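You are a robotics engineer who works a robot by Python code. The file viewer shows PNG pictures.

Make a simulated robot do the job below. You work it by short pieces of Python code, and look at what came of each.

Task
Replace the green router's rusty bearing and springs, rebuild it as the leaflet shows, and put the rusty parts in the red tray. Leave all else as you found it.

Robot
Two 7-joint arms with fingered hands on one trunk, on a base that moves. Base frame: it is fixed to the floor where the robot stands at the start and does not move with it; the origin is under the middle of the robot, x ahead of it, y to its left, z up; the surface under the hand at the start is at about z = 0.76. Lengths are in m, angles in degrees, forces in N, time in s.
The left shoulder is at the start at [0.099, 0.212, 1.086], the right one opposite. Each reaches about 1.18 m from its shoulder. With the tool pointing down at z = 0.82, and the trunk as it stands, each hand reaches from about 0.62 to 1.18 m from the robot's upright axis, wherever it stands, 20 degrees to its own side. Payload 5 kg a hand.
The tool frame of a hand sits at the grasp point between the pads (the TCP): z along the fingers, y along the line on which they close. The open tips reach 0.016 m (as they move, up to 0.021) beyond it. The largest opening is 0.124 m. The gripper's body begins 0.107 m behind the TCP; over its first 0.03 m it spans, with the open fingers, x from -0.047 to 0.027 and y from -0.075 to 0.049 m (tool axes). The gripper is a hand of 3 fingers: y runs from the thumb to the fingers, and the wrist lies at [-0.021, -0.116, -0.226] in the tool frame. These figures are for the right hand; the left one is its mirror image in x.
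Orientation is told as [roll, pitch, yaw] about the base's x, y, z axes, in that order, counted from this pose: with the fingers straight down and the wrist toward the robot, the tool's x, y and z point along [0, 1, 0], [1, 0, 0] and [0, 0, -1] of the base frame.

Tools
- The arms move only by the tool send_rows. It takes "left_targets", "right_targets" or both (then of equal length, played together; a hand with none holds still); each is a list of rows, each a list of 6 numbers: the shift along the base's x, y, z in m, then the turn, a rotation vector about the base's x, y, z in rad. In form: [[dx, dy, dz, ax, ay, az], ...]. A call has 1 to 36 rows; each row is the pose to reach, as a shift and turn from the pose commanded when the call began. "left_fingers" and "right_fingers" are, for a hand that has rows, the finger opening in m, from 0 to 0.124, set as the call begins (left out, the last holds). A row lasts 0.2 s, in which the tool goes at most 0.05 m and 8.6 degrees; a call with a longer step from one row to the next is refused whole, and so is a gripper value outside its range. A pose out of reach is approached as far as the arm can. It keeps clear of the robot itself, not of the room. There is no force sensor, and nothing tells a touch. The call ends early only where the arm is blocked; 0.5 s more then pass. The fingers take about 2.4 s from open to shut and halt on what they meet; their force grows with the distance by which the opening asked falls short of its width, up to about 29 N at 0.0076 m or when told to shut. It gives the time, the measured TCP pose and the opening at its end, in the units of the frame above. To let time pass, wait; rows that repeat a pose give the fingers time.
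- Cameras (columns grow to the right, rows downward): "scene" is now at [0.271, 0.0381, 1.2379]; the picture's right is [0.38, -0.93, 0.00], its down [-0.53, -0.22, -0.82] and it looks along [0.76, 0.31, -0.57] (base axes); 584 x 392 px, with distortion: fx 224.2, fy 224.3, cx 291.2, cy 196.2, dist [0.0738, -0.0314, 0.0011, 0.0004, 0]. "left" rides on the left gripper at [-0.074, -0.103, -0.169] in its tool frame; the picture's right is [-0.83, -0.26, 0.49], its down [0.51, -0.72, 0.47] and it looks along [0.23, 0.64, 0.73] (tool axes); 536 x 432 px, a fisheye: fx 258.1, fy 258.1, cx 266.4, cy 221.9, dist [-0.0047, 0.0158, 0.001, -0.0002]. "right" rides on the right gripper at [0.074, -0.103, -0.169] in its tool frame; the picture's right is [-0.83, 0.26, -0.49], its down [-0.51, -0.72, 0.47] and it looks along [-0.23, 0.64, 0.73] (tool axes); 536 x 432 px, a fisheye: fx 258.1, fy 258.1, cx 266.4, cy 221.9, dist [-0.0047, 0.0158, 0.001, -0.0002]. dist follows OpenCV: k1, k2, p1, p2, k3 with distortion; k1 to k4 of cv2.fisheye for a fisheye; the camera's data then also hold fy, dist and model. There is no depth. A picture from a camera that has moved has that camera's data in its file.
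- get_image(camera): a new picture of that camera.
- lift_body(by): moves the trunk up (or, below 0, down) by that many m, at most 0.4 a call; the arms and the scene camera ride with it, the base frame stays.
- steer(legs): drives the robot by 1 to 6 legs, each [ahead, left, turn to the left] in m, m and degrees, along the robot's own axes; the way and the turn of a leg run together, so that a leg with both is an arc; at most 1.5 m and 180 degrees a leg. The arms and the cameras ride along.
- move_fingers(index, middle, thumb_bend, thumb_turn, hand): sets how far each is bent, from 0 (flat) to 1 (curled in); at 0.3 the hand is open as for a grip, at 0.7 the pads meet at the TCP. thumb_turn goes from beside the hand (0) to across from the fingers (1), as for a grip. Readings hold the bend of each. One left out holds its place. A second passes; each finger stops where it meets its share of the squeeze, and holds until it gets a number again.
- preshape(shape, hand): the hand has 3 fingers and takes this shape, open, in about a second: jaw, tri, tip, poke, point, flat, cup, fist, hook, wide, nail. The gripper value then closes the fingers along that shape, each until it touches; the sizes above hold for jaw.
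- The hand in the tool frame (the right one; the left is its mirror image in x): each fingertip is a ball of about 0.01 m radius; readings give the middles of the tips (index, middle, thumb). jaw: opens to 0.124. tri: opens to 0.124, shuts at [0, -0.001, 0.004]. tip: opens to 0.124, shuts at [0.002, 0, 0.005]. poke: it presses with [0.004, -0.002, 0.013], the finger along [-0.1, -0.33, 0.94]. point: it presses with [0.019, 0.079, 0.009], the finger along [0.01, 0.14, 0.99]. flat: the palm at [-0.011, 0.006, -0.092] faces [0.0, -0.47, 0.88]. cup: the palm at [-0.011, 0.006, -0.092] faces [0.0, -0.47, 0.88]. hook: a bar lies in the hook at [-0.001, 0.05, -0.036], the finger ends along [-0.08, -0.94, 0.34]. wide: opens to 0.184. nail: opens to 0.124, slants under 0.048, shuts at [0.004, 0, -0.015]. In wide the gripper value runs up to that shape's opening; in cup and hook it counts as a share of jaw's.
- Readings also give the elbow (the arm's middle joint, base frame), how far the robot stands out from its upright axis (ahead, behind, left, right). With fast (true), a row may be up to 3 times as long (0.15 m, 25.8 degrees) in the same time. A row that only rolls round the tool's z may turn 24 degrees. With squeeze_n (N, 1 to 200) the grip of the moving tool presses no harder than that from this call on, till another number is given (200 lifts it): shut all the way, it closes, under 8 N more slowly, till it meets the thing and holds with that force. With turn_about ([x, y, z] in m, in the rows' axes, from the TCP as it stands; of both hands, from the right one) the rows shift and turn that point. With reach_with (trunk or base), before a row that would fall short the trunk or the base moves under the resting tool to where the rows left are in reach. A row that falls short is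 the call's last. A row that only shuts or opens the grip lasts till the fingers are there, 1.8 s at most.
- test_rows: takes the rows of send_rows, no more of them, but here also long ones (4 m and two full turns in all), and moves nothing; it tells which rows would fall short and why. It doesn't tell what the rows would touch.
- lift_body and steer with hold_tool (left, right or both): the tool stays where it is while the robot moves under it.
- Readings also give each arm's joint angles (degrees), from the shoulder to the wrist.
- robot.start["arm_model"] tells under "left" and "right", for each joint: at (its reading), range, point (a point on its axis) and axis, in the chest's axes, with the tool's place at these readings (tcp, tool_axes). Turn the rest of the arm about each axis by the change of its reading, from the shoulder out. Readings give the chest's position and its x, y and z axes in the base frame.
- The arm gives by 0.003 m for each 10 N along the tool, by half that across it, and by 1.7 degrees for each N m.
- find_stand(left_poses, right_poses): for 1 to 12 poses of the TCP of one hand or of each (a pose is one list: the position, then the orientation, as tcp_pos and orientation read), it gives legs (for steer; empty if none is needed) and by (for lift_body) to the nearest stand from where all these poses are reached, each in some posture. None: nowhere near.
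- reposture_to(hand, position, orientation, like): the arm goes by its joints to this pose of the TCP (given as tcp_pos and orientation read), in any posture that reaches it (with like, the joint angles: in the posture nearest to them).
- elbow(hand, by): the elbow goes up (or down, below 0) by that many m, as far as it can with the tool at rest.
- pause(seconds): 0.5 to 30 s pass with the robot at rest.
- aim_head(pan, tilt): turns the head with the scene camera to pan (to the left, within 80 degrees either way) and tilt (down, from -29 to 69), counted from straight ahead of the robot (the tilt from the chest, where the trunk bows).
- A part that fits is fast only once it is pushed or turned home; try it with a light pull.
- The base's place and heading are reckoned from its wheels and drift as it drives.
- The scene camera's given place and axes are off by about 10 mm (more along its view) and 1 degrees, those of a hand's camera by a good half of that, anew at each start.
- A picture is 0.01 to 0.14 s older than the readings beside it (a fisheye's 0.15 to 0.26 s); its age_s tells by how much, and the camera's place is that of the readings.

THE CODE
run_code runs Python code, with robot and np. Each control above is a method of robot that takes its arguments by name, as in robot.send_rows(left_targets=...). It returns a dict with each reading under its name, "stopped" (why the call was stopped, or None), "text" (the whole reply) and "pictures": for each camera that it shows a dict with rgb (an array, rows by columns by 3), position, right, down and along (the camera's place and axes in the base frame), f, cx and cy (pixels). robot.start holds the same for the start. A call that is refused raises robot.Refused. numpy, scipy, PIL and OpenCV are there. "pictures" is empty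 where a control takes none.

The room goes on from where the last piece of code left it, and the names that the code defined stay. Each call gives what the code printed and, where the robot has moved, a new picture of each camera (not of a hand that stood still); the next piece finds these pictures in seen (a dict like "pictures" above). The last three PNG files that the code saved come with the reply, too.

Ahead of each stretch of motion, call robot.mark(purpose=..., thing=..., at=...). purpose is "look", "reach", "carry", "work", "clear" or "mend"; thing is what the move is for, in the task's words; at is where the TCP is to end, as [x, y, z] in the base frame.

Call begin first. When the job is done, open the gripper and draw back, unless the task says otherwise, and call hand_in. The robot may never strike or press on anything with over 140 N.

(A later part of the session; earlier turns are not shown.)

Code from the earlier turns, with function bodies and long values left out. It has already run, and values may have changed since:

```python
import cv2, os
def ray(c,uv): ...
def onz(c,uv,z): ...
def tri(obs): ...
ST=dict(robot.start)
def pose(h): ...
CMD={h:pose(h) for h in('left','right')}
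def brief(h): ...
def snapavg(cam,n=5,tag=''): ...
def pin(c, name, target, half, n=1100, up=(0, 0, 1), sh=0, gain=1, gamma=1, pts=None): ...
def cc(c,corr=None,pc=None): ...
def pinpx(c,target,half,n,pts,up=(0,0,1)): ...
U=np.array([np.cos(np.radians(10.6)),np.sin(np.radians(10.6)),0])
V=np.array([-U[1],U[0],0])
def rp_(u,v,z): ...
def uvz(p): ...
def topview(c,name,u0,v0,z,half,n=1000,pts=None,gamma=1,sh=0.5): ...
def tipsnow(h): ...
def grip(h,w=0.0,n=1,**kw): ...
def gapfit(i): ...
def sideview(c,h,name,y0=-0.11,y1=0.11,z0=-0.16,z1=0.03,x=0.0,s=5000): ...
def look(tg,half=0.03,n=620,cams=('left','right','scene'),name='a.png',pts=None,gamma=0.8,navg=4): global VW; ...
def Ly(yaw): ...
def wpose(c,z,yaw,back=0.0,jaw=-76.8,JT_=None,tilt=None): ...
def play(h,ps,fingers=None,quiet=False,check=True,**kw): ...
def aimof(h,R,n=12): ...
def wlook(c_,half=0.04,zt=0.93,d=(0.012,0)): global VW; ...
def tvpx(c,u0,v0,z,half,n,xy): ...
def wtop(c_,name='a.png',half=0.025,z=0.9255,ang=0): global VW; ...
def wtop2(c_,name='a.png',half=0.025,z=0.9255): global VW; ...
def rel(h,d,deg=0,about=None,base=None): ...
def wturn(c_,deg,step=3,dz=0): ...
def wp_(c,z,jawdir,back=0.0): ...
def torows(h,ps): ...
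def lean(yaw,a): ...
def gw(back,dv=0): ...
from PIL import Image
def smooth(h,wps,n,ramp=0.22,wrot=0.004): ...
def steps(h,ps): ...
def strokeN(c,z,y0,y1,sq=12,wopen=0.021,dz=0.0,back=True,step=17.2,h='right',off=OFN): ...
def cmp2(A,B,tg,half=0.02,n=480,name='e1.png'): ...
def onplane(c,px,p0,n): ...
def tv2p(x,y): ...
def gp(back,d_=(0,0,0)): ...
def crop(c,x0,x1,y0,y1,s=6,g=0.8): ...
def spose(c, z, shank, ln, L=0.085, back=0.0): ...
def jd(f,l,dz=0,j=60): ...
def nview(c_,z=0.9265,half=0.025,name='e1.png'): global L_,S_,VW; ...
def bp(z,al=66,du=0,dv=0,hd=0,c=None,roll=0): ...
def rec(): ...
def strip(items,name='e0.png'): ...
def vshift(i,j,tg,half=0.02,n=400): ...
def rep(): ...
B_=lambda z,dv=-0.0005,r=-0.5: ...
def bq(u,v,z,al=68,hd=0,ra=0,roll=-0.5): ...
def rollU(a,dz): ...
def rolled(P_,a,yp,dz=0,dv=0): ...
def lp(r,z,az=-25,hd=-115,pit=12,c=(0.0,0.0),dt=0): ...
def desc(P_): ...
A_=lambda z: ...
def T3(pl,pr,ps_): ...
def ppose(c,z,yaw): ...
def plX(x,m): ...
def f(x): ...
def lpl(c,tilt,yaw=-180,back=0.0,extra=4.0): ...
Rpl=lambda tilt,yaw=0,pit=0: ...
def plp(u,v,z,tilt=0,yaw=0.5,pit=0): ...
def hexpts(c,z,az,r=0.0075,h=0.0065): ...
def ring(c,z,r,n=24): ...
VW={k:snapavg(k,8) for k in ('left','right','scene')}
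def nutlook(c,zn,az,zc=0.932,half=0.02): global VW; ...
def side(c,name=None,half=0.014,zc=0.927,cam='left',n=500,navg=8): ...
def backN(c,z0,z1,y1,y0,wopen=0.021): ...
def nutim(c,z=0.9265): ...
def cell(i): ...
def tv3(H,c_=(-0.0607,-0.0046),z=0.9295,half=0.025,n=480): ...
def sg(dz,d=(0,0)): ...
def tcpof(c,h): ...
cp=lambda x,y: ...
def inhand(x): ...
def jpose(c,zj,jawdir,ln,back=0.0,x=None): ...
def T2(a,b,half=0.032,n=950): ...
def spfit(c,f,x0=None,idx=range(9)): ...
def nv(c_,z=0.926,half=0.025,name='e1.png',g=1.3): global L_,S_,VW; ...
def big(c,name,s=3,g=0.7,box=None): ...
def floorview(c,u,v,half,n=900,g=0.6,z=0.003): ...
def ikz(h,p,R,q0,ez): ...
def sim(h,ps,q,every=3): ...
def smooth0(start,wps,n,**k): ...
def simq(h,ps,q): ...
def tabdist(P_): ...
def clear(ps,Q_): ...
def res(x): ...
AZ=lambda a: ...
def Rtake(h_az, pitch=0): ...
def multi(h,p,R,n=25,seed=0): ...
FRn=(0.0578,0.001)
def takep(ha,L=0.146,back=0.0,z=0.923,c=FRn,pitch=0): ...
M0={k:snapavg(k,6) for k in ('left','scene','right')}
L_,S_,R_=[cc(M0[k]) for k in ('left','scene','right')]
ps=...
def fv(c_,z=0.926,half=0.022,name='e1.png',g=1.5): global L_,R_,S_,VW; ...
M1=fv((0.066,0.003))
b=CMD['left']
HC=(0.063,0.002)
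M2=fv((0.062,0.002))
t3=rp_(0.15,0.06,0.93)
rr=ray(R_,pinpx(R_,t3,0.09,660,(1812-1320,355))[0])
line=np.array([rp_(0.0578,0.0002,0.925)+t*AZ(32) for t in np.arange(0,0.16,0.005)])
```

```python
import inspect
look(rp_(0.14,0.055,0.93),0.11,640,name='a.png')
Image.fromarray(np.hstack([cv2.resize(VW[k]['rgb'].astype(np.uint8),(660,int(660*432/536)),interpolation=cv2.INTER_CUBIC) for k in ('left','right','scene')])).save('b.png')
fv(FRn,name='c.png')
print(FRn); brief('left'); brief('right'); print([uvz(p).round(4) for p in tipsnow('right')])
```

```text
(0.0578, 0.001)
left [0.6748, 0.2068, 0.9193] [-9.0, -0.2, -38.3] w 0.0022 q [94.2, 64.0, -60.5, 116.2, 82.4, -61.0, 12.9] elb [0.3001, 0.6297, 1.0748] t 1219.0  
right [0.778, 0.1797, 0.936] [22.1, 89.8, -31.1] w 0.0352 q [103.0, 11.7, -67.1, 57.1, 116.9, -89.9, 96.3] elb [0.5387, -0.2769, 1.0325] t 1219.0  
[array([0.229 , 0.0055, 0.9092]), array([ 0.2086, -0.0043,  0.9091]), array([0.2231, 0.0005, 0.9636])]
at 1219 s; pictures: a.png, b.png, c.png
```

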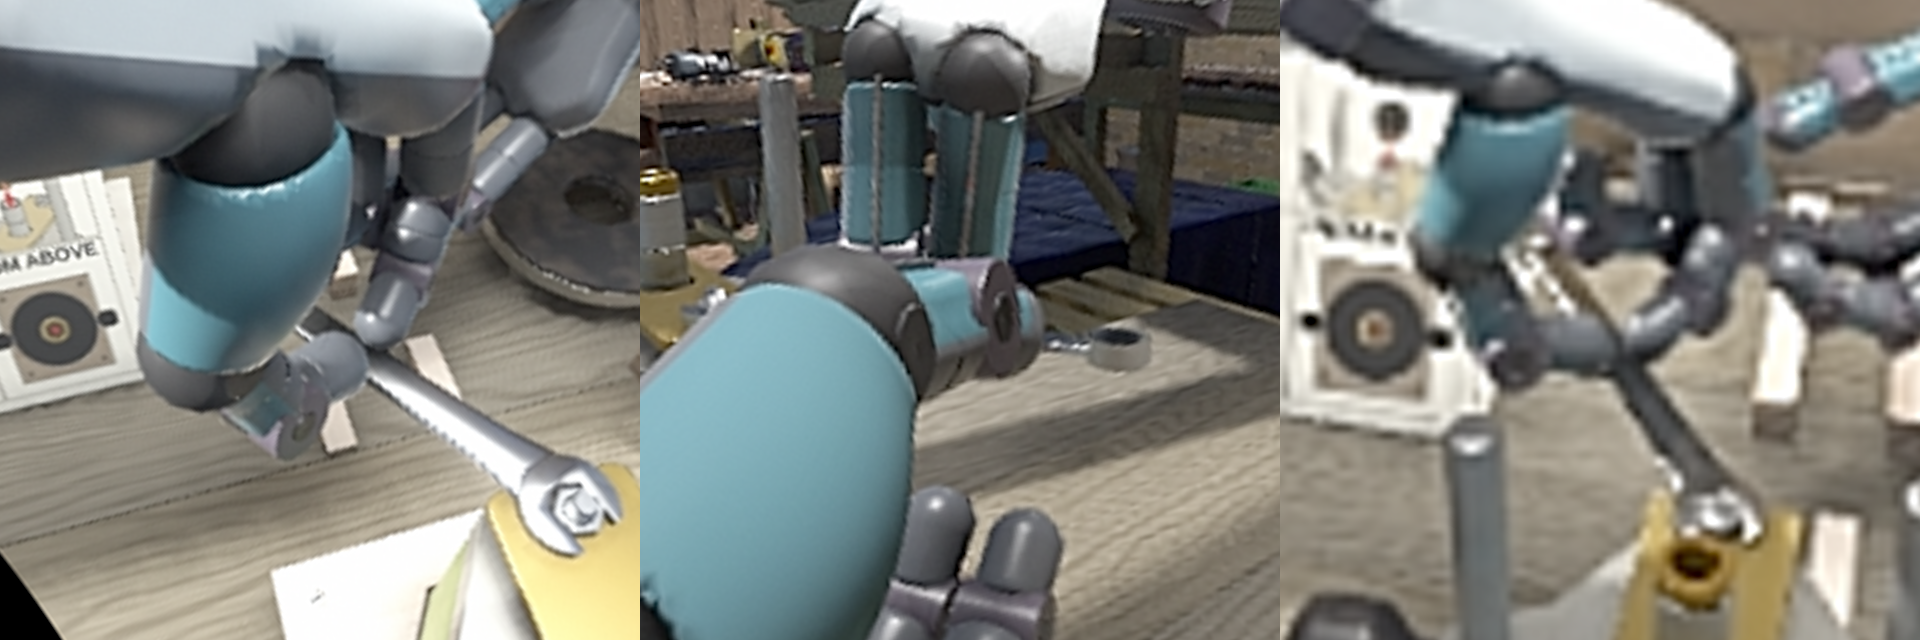

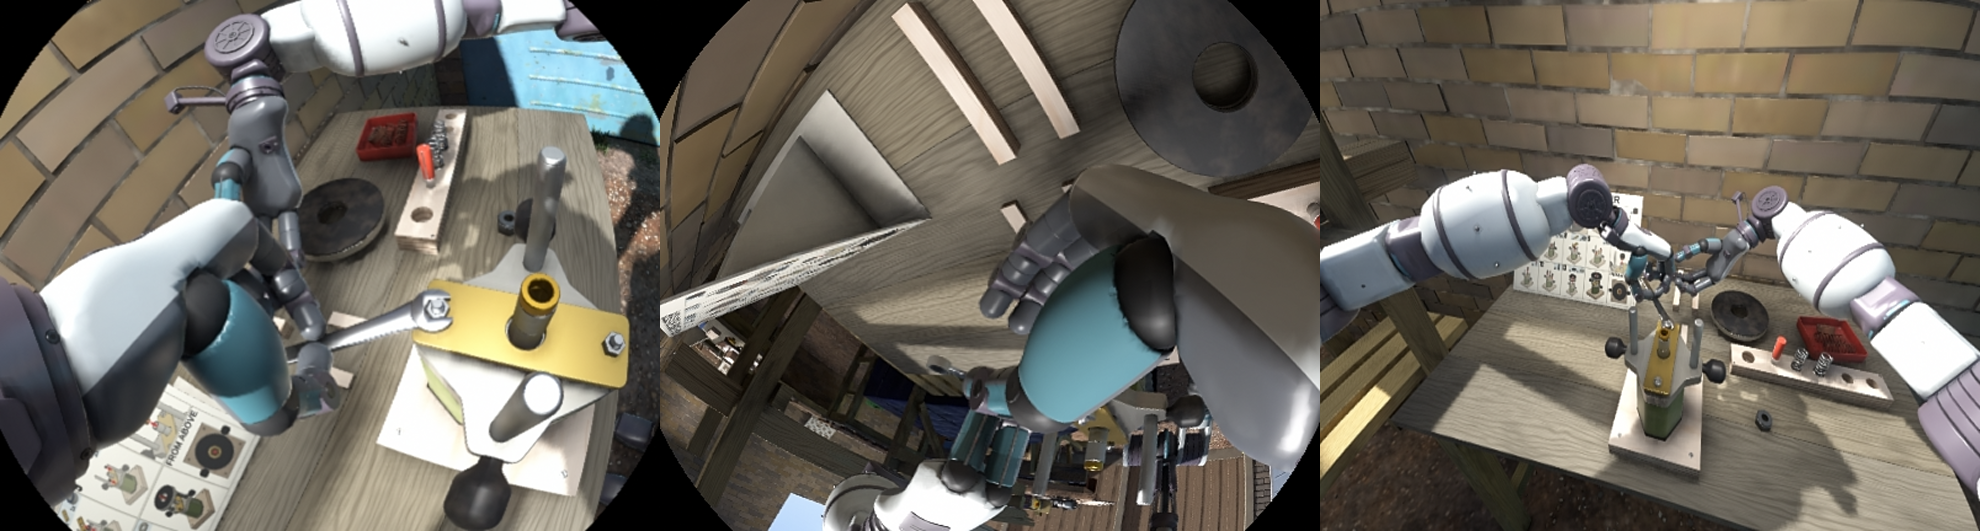

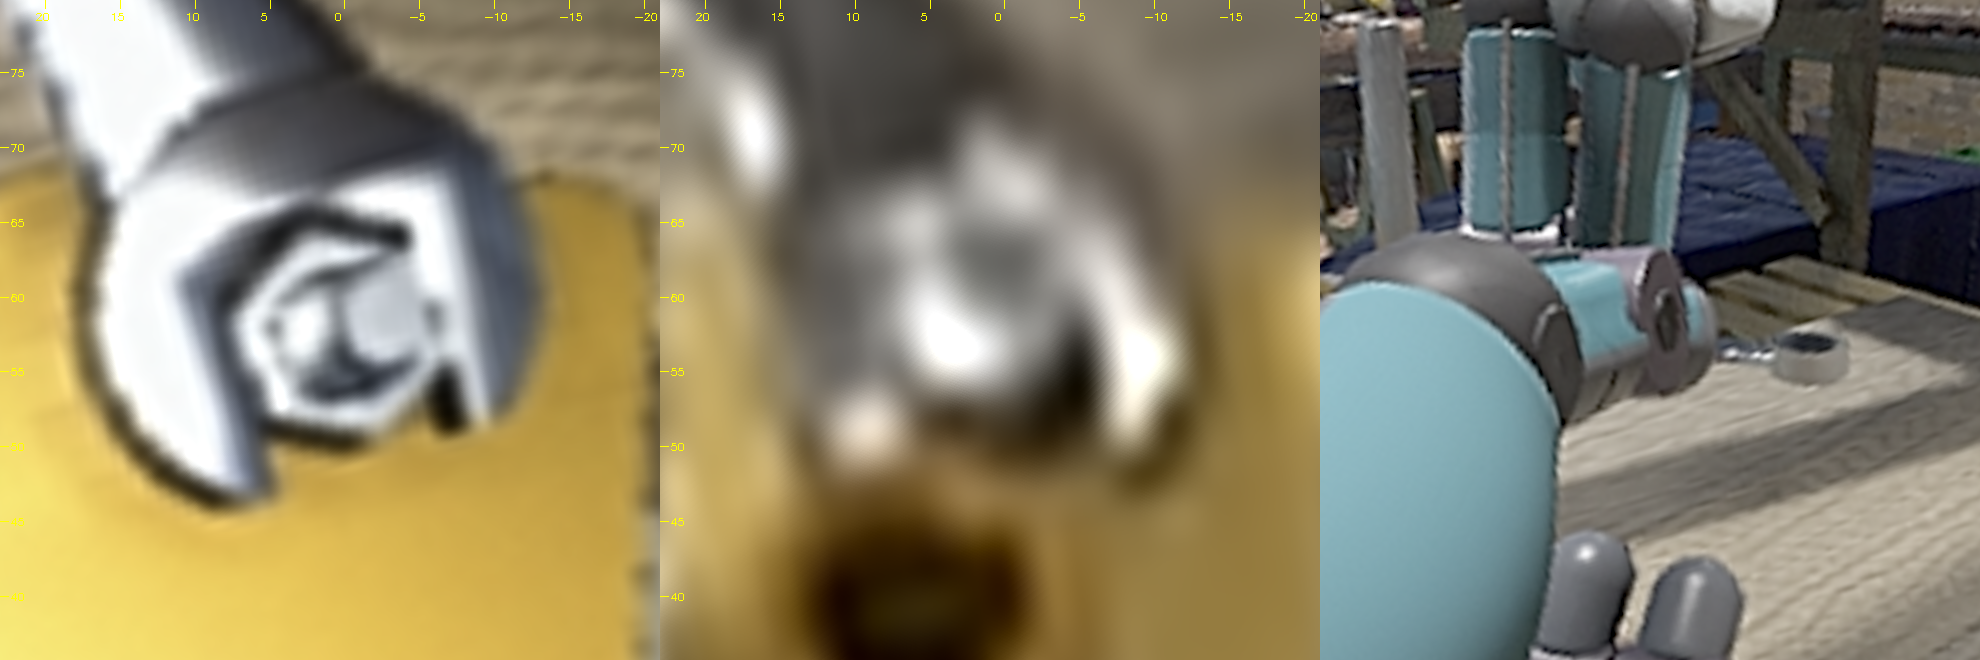

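```python
n=0
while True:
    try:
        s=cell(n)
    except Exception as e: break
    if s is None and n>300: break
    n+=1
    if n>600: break
print(n)
```

```text
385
at 1219 s; pictures: none, as the robot has not moved
```

```python
L_,S_,R_=[cc(VW[k]) for k in ('left','scene','right')]
t2=rp_(0.188,0.083,0.928)
Image.fromarray(np.hstack([pin(R_,None,t2,0.035,900,sh=0.8,gamma=0.8),pin(S_,None,t2,0.06,900,sh=0.8,gamma=0.8)])).save('a.png')
print(uvz(R_['position']))
p,R=pose('left'); print('L axes',[np.array([R[:,i]@U,R[:,i]@V,R[2,i]]).round(2) for i in range(3)])
print([uvz(x).round(4) for x in tipsnow('left')], ST['left_fingertips'])
print([uvz(x).round(4) for x in tipsnow('right')], ST['right_fingertips'])
print({k:v for k,v in ST.items() if 'bend' in k or 'finger' in k})
```

```text
[ 0.353  -0.1114  1.0279]
L axes [array([ 0.74,  0.65, -0.16]), array([ 0.66, -0.75,  0.  ]), array([-0.12, -0.11, -0.99])]
[array([0.1306, 0.0342, 0.9343]), array([0.1427, 0.0607, 0.9865]), array([0.1173, 0.0553, 0.9353])] [[-0.0064, 0.0088, -0.0141], [0.0116, -0.0031, -0.0699], [-0.0028, -0.0159, -0.0158]]
[array([0.229 , 0.0055, 0.9092]), array([ 0.2086, -0.0043,  0.9091]), array([0.2231, 0.0005, 0.9636])] [[0.0074, 0.0268, 0.0049], [-0.0152, 0.0269, 0.0051], [0.0, -0.0276, 0.0028]]
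{'left_bend': [0.75, 1.0, 0.5, 1.0], 'left_fingertips': [[-0.0064, 0.0088, -0.0141], [0.0116, -0.0031, -0.0699], [-0.0028, -0.0159, -0.0158]], 'right_bend': [0.59, 0.59, 0.59, 1.0], 'right_fingertips': [[0.0074, 0.0268, 0.0049], [-0.0152, 0.0269, 0.0051], [0.0, -0.0276, 0.0028]]}
at 1219 s; pictures: a.png
```

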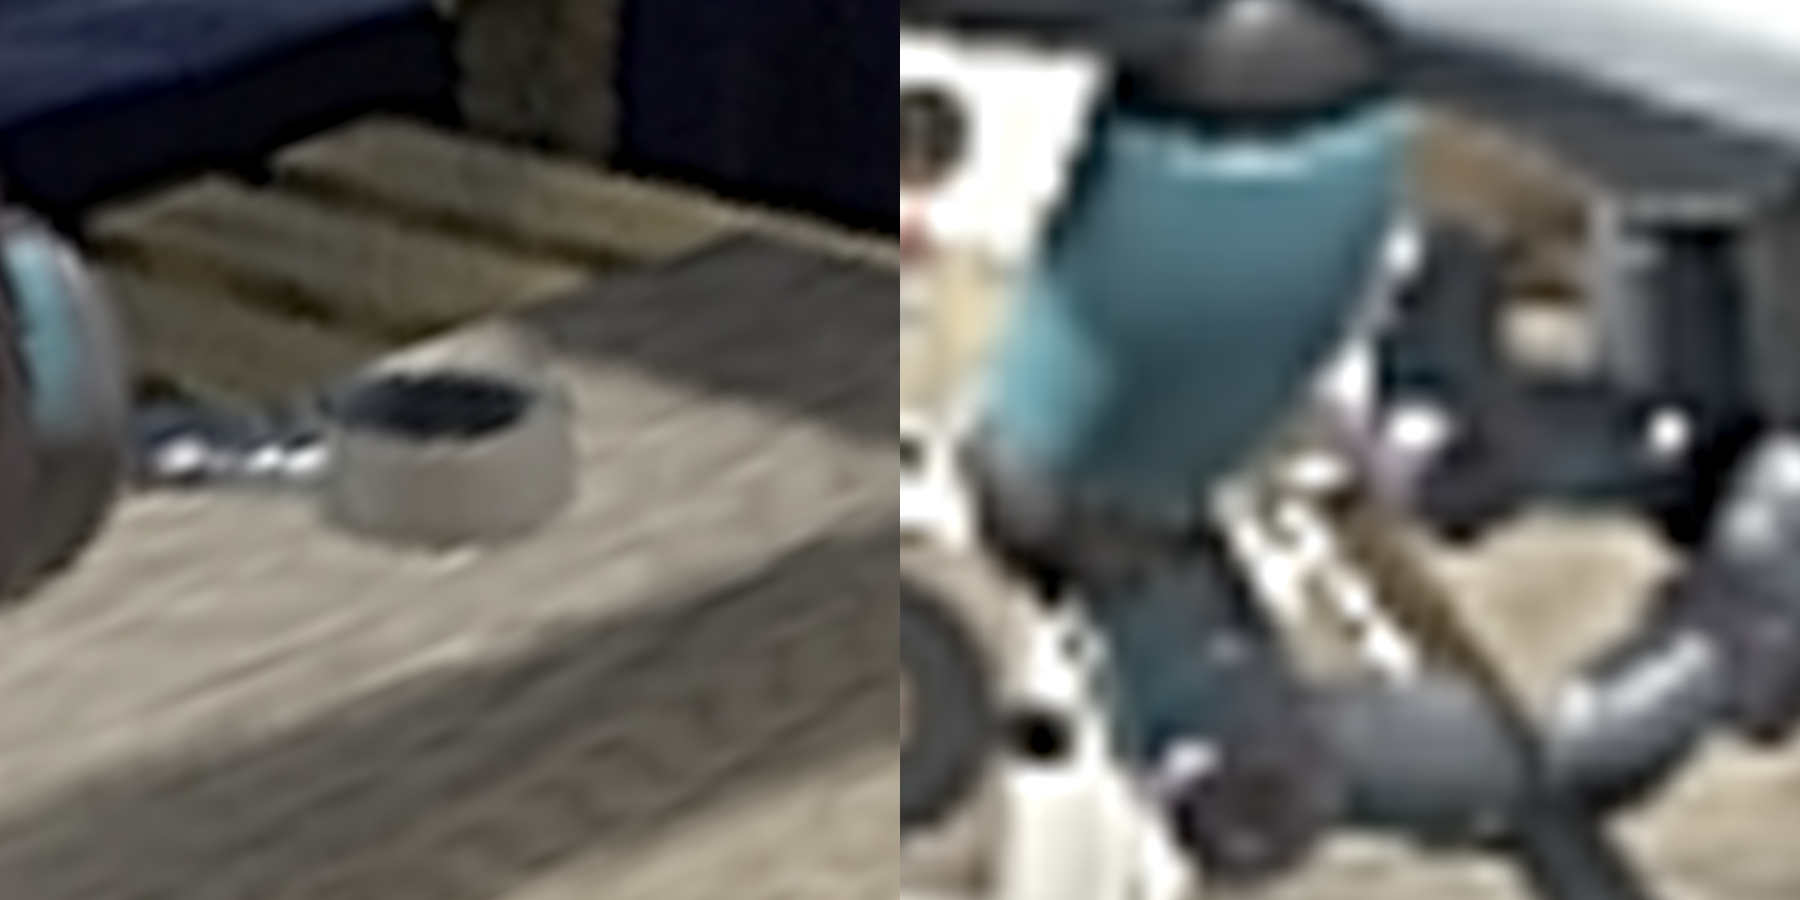

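```python
FRc=(0.0578,0.0004)
tk=takep(33,L=0.146,back=0.004,z=0.9275,c=FRc)
pr=smooth('right',[takep(32,L=0.148,back=0.035,z=0.929,c=FRc),tk],8,ramp=0.3,wrot=0.003); print(steps('right',pr))
sim('right',pr,ST['right_joint angles'],2)
robot.mark(purpose='reach',thing='spanner',at=[float(x) for x in tk[0]])
play('right',pr)
look(rp_(0.175,0.075,0.93),0.05,660,name='a.png')
print([uvz(x).round(4) for x in tipsnow('right')])
```

```text
(np.float64(0.015), np.float64(1.6))
[103.  12. -67.  57. 117. -90.  96.] 0.0 elb [-0.09 -0.41  1.03] wr [ 0.3  -0.21  1.05] tcp [0.22 0.   0.93] yaw -11
[103.   9. -68.  56. 117. -91.  95.] 0.0 elb [-0.09 -0.39  1.03] wr [ 0.3  -0.18  1.05] tcp [0.21 0.03 0.93] yaw -11
[103.   7. -68.  56. 117. -91.  94.] 0.0 elb [-0.08 -0.37  1.03] wr [ 0.3  -0.15  1.04] tcp [0.2  0.05 0.93] yaw -11
[102.   6. -69.  58. 116. -90.  96.] 0.0 elb [-0.08 -0.36  1.02] wr [ 0.29 -0.13  1.04] tcp [0.18 0.07 0.93] yaw -11
[102.   6. -69.  59. 116. -90.  96.] 0.0 elb [-0.09 -0.36  1.02] wr [ 0.29 -0.12  1.04] tcp [0.18 0.08 0.93] yaw -11
right [0.7228, 0.25, 0.928] [3.6, 89.8, -42.8] w 0.0352 q [102.7, 6.2, -69.1, 58.2, 116.6, -90.1, 96.0] elb [0.5394, -0.2302, 1.0215] t 1221.2  
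[array([0.1867, 0.0852, 0.9012]), array([0.1676, 0.0731, 0.9011]), array([0.1815, 0.0796, 0.9556])]
at 1221 s; pictures: scene, right, a.png
```

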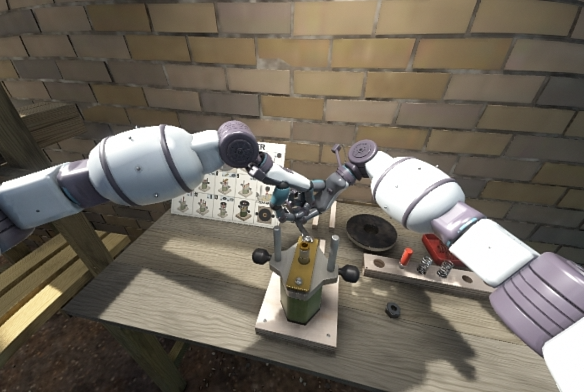

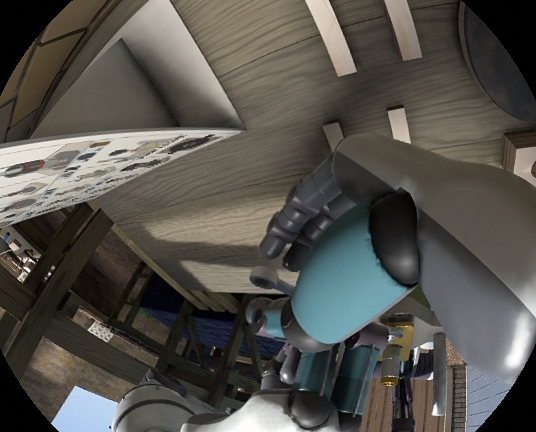

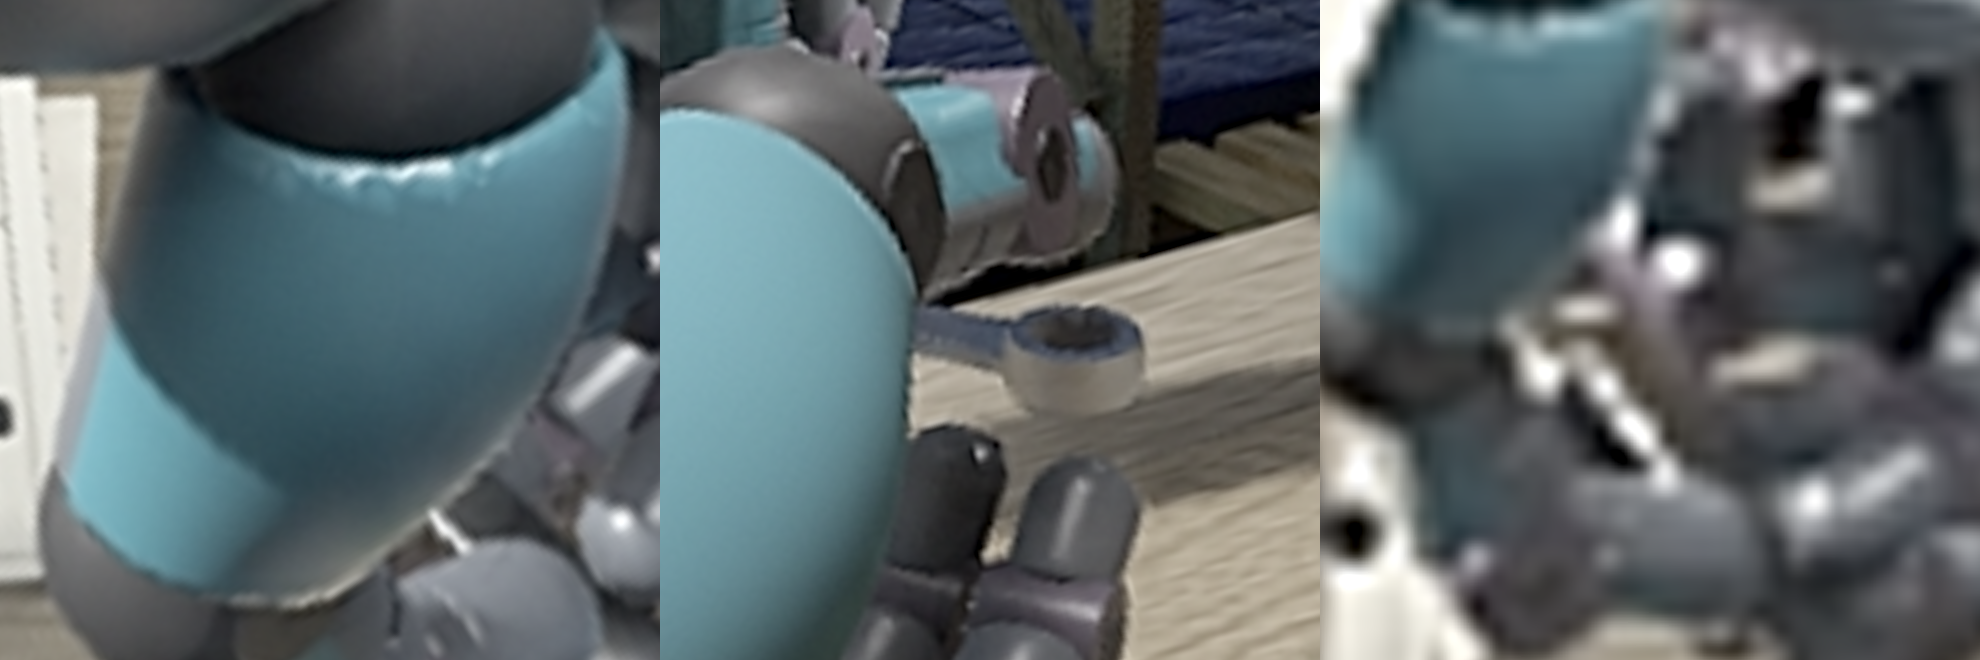

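```python
Rn=cc(VW['right']); 
pa=pinpx(R_,t2,0.035,900,(448,408))[0]; pb=pinpx(Rn,rp_(0.175,0.075,0.93),0.05,660,(415,329))[0]
try:
    x=tri([R_,Rn],[pa,pb]); print(x)
except Exception as e: print(e)
def tri2(ca,pa,cb,pb):
    A=np.zeros((3,3)); b=np.zeros(3)
    for c,p in ((ca,pa),(cb,pb)):
        d=np.ravel(ray(c,p)); d=d/np.linalg.norm(d); M=np.eye(3)-np.outer(d,d); A+=M; b+=M@c['position']
    return np.linalg.solve(A,b)
X=tri2(R_,pa,Rn,pb); p,R=pose('right'); print(uvz(X).round(4),(R.T@(X-p)*1000).round(1))
for z in (0.929,0.931,0.933): 
    X=onz(Rn,pb,z); print(z,uvz(X).round(4),(R.T@(X-p)*1000).round(1))
tp=tipsnow('right')
Image.fromarray(pin(Rn,None,rp_(0.18,0.08,0.925),0.04,1000,sh=0.8,gamma=0.8,pts=np.vstack([tp,p+R@[0.008,0,0.005]]))).save('a.png')
```

```text
tri() takes 1 positional argument but 2 were given
[0.1879 0.0822 0.9327] [ 6.8 -4.7  1.6]
0.929 [0.18   0.0873 0.929 ] [ 2.9 -1.  10.2]
0.931 [0.1832 0.085  0.931 ] [ 4.4 -3.   6.5]
0.933 [0.1865 0.0827 0.933 ] [ 5.8 -5.   2.8]
at 1221 s; pictures: a.png
```

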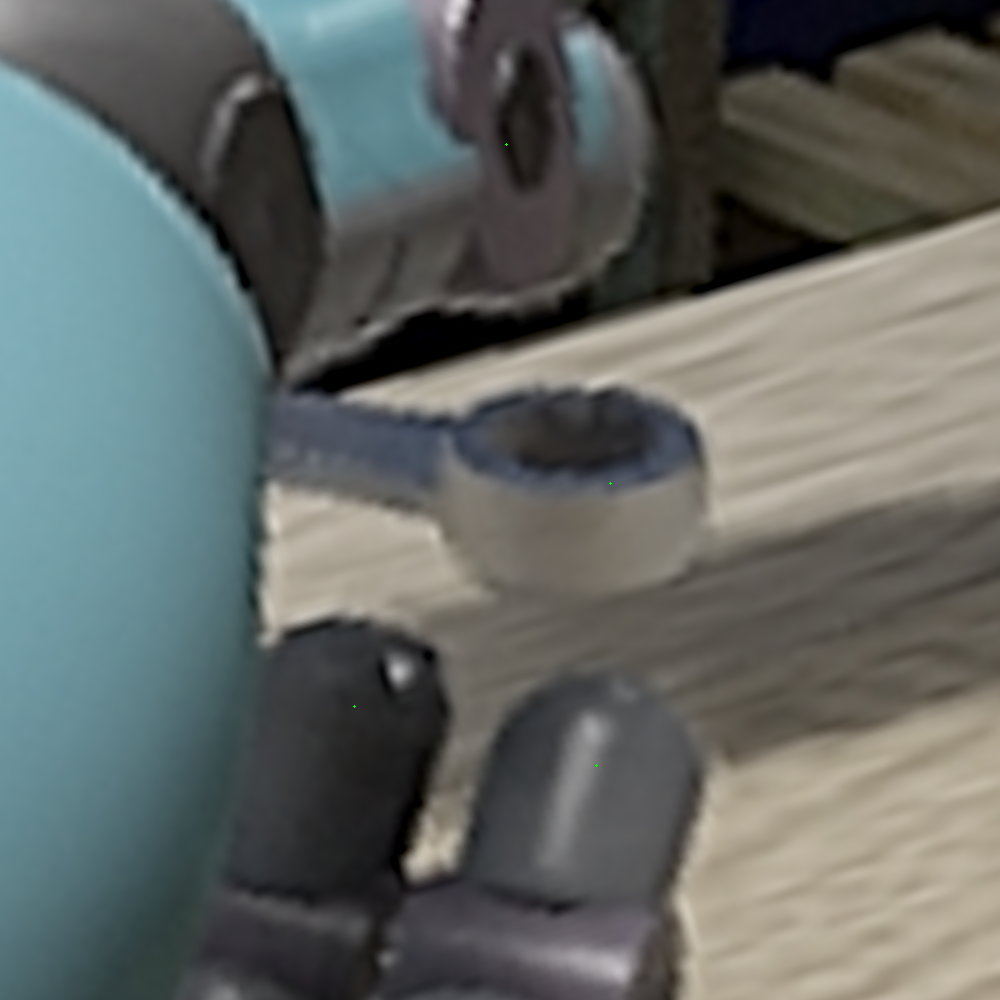

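```python
robot.mark(purpose='reach',thing='spanner',at=[float(x) for x in CMD['right'][0]])
grip('right',0.0,1,squeeze_n=20)
print(ST['right_bend'],ST['left_fingertips'])
fv(FRn,name='c.png')
Image.fromarray(pin(R_,None,rp_(0.18,0.08,0.925),0.04,800,sh=0.8,gamma=0.8,pts=tipsnow('right'))).save('a.png')
```

```text
right [0.7225, 0.2499, 0.928] [-38.5, 90.0, -84.6] w 0.0046 q [102.7, 6.2, -69.1, 58.2, 116.6, -90.1, 96.1] elb [0.5394, -0.2302, 1.0215] t 1223.5  
[[0.0096, 0.0082, 0.0043], [-0.0161, 0.008, 0.0047], [0.0014, -0.0135, 0.0033]] give [0.3 0.6 0.5]
[0.7, 0.71, 0.67, 1.0] [[-0.0064, 0.0088, -0.0141], [0.0119, -0.0038, -0.0687], [-0.003, -0.016, -0.0168]]
at 1224 s; pictures: scene, right, c.png, a.png
```

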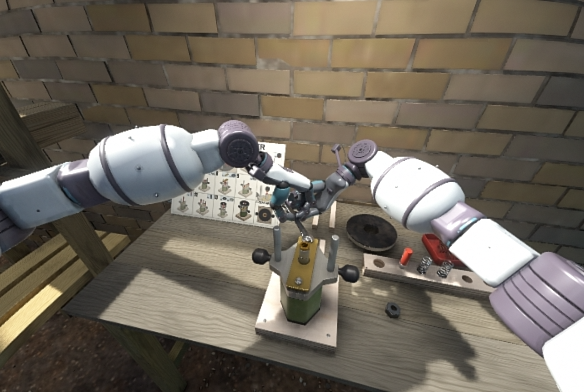

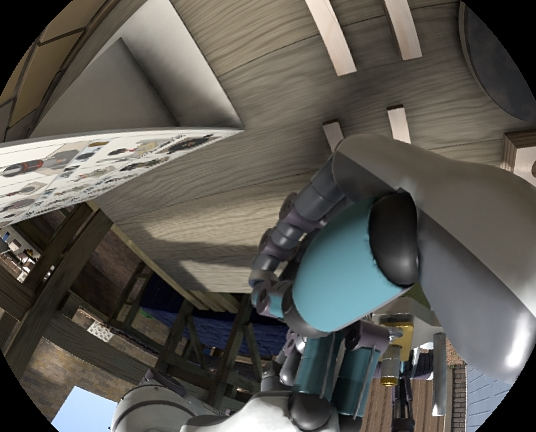

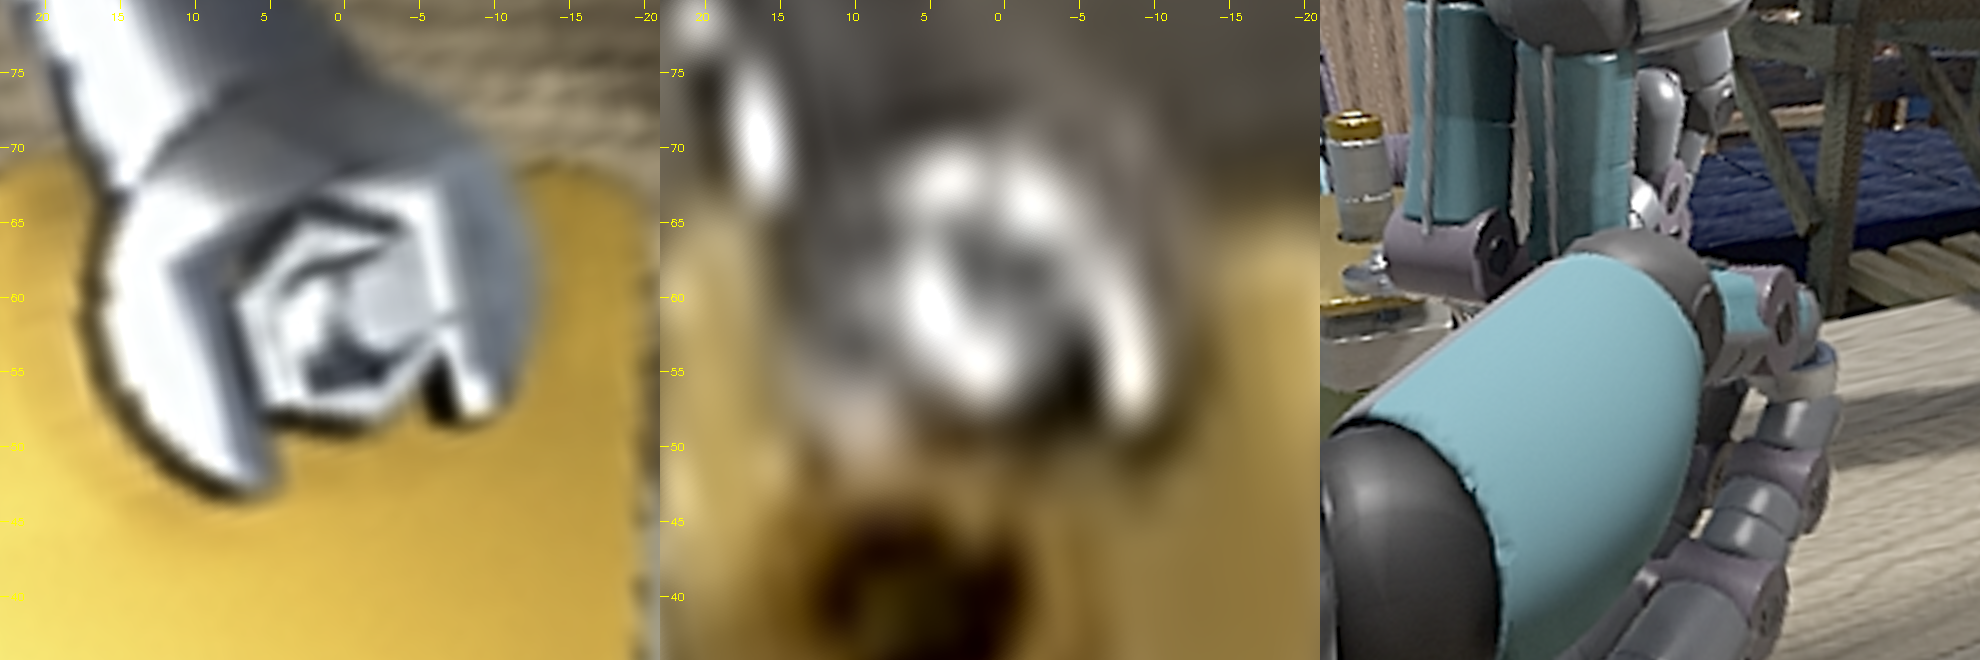

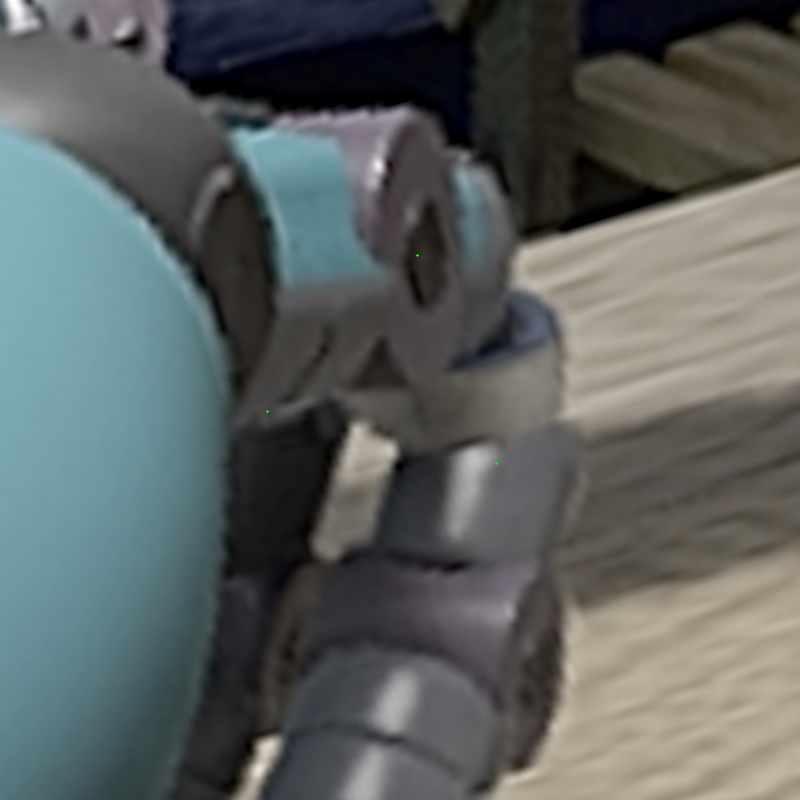

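```python
b=CMD['left']
up=rel('left',(-0.008*1000,0.006*1000,36),0,None,b)
robot.mark(purpose='clear',thing='spanner',at=[float(x) for x in up[0]])
pl=[b]+smooth('left',[rel('left',(0,0,14),0,None,b),up],5,ramp=0.3)
play('left',pl,fingers=0.024); print(ST['left_fingertips'],ST['right_fingertips'])
M3=fv(FRn,name='c.png')
Image.fromarray(np.hstack([pin(L_,None,rp_(0.07,0.01,0.925),0.035,800,sh=0.8,gamma=1.2),pin(R_,None,rp_(0.065,0.005,0.925),0.035,800,sh=0.8,gamma=0.8)])).save('a.png')
```

```text
left [0.6661, 0.2134, 0.9552] [-9.0, -0.1, -37.8] w 0.0248 q [97.7, 65.4, -59.9, 117.8, 84.9, -63.4, 14.5] elb [0.2973, 0.6346, 1.0907] t 1226.2  
[[-0.006, 0.0219, -0.0155], [0.0124, -0.0045, -0.057], [-0.0028, -0.0233, -0.0159]] [[0.0096, 0.0082, 0.0043], [-0.0161, 0.008, 0.0047], [0.0014, -0.0135, 0.0033]]
at 1226 s; pictures: scene, right, left, c.png, a.png
```

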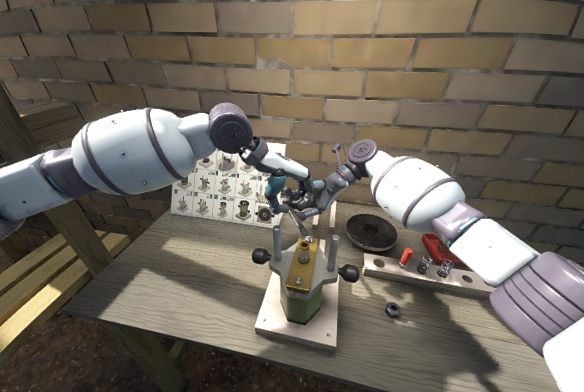

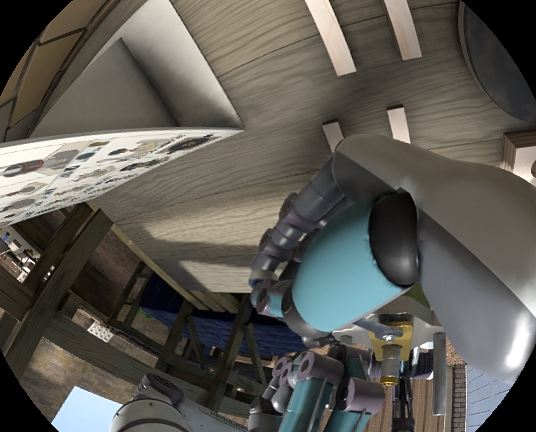

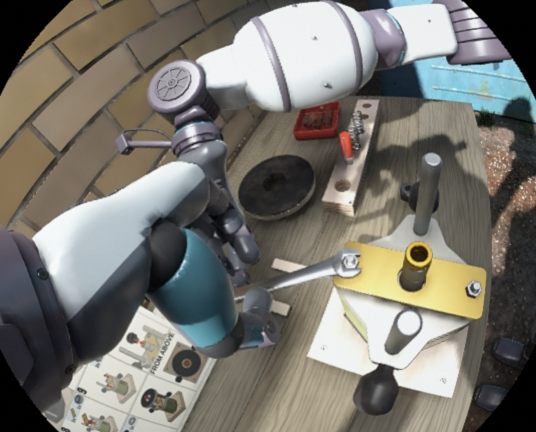

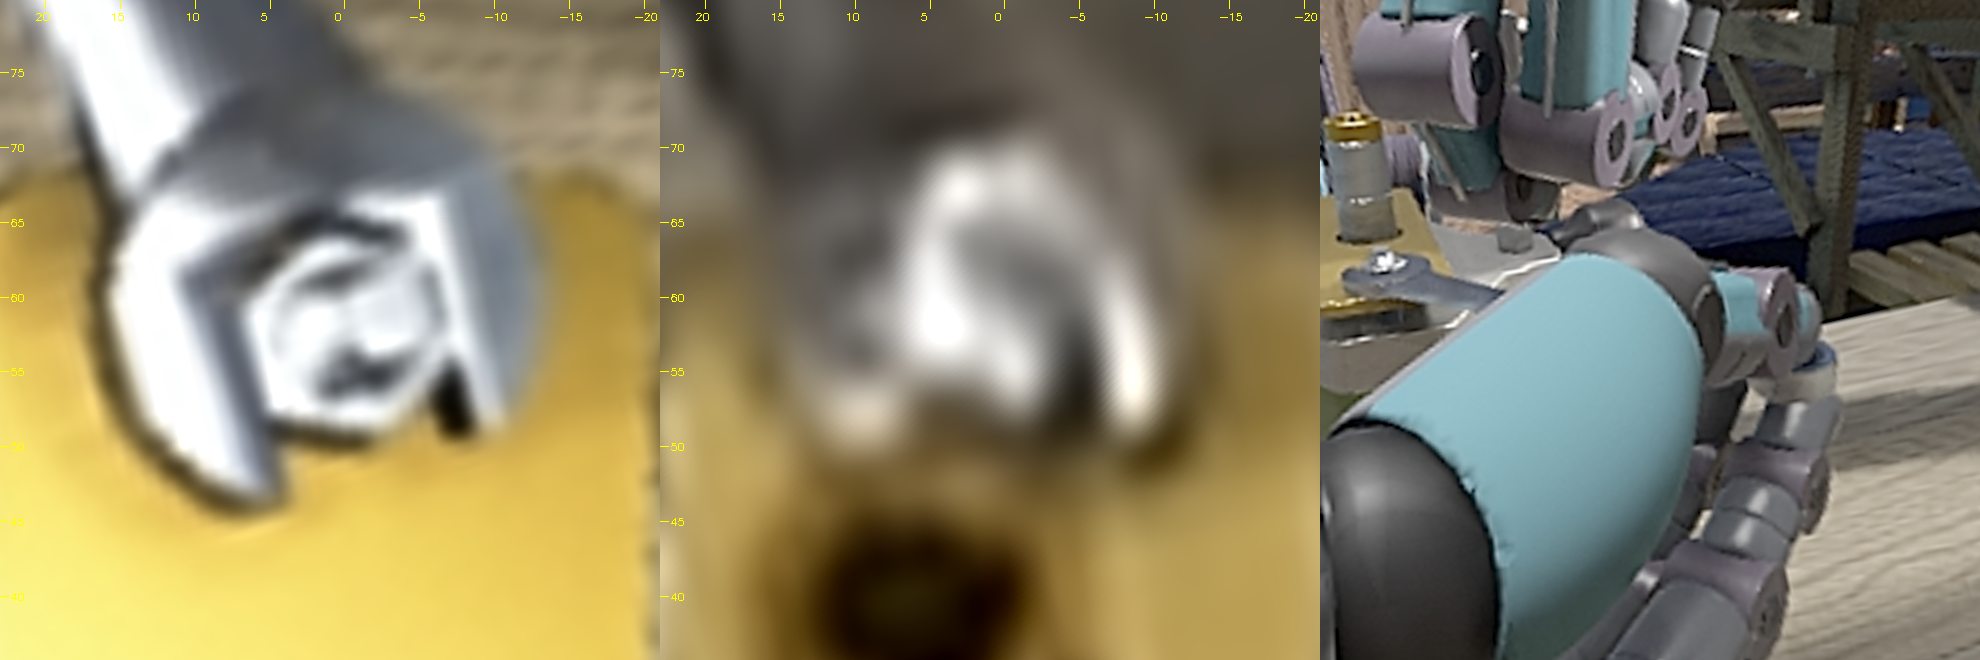

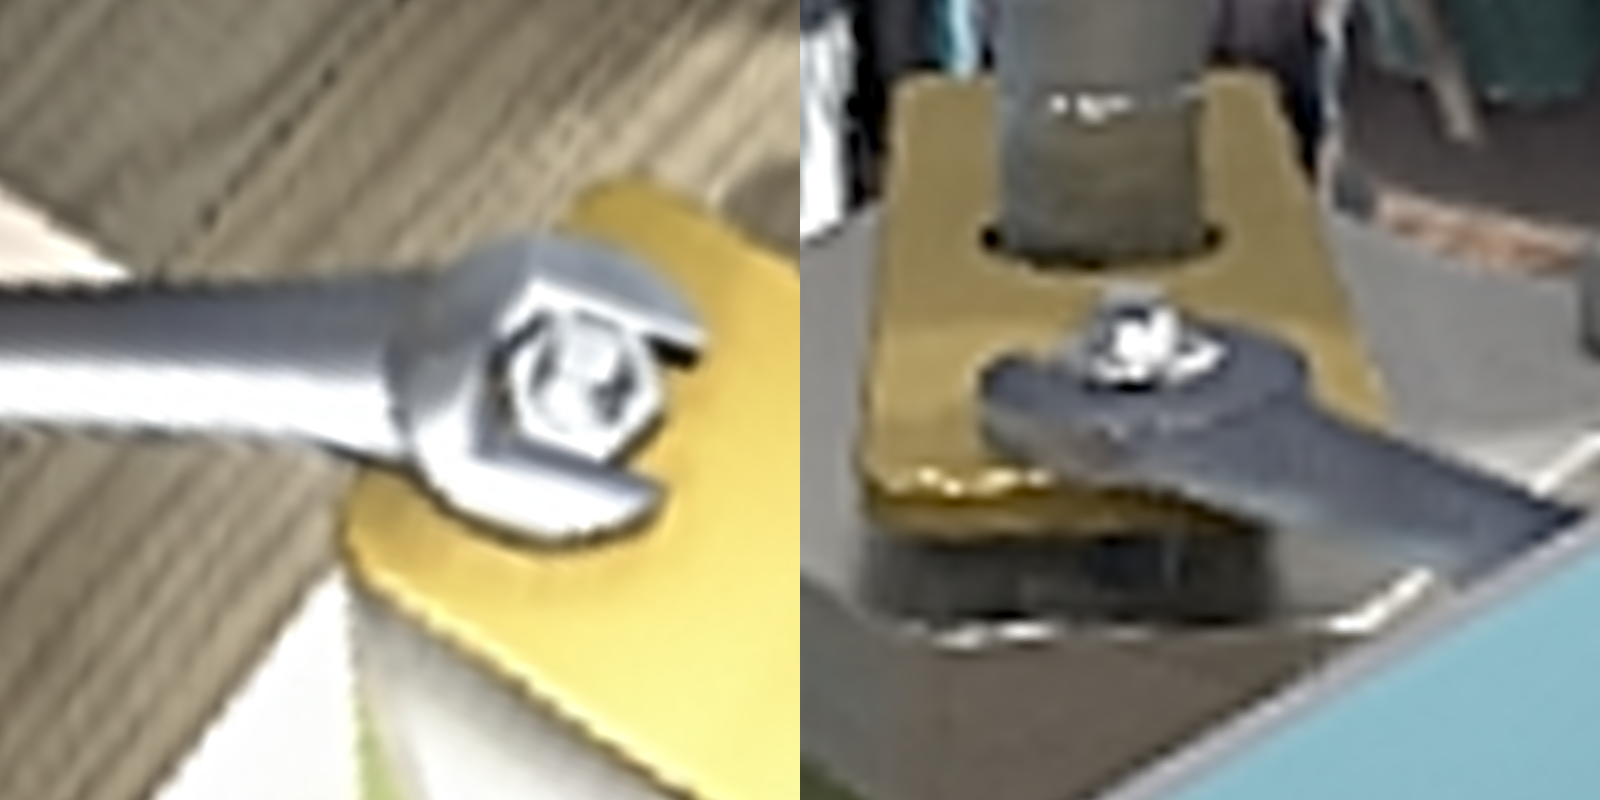

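```python
def pullp(a,dl=-0.0007,z=0.927): return takep(a,L=0.146+dl,back=0.004,z=z,c=FRc)
pr=[pullp(a) for a in (32.3,30.8,28.5,26,23.5,21,18.5,16.2,14.3,13)]
robot.mark(purpose='work',thing='far nut',at=[float(x) for x in pr[-1][0]])
play('right',pr); print(ST['right_fingertips'],'give',((pose('right')[0]-CMD['right'][0])@CMD['right'][1]*1000).round(1))
def fv2(name='c.png'):
    global VW,L_,S_,R_
    VW={k:snapavg(k,6) for k in ('left','scene','right')}; L_,S_,R_=[cc(VW[k]) for k in ('left','scene','right')]
    Image.fromarray(np.hstack([topview(L_,None,FRn[0],FRn[1],0.926,0.022,660,gamma=1.5),topview(L_,None,0.03,0,0.92,0.11,660,gamma=1.2),pin(R_,None,rp_(0.065,0.003,0.925),0.035,660,sh=0.8,gamma=0.8)])).save(name); return VW
M4=fv2()
c3=cc(M3['left'])
Image.fromarray(np.hstack([topview(c3,None,FRn[0],FRn[1],0.926,0.022,660,gamma=1.5),topview(c3,None,0.03,0,0.92,0.11,660,gamma=1.2)])).save('a.png')
```

```text
right [0.7489, 0.2083, 0.9279] [3.3, 89.6, -63.2] w 0.0034 q [98.9, 18.0, -67.7, 75.1, 112.3, -73.6, 113.6] elb [0.5205, -0.3291, 1.0026] t 1228.7  
[[0.0073, 0.0059, 0.0043], [-0.0153, 0.0069, 0.0038], [0.002, -0.0128, 0.0033]] give [ 1.3 -0.9  1.9]
at 1229 s; pictures: scene, right, c.png, a.png
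```

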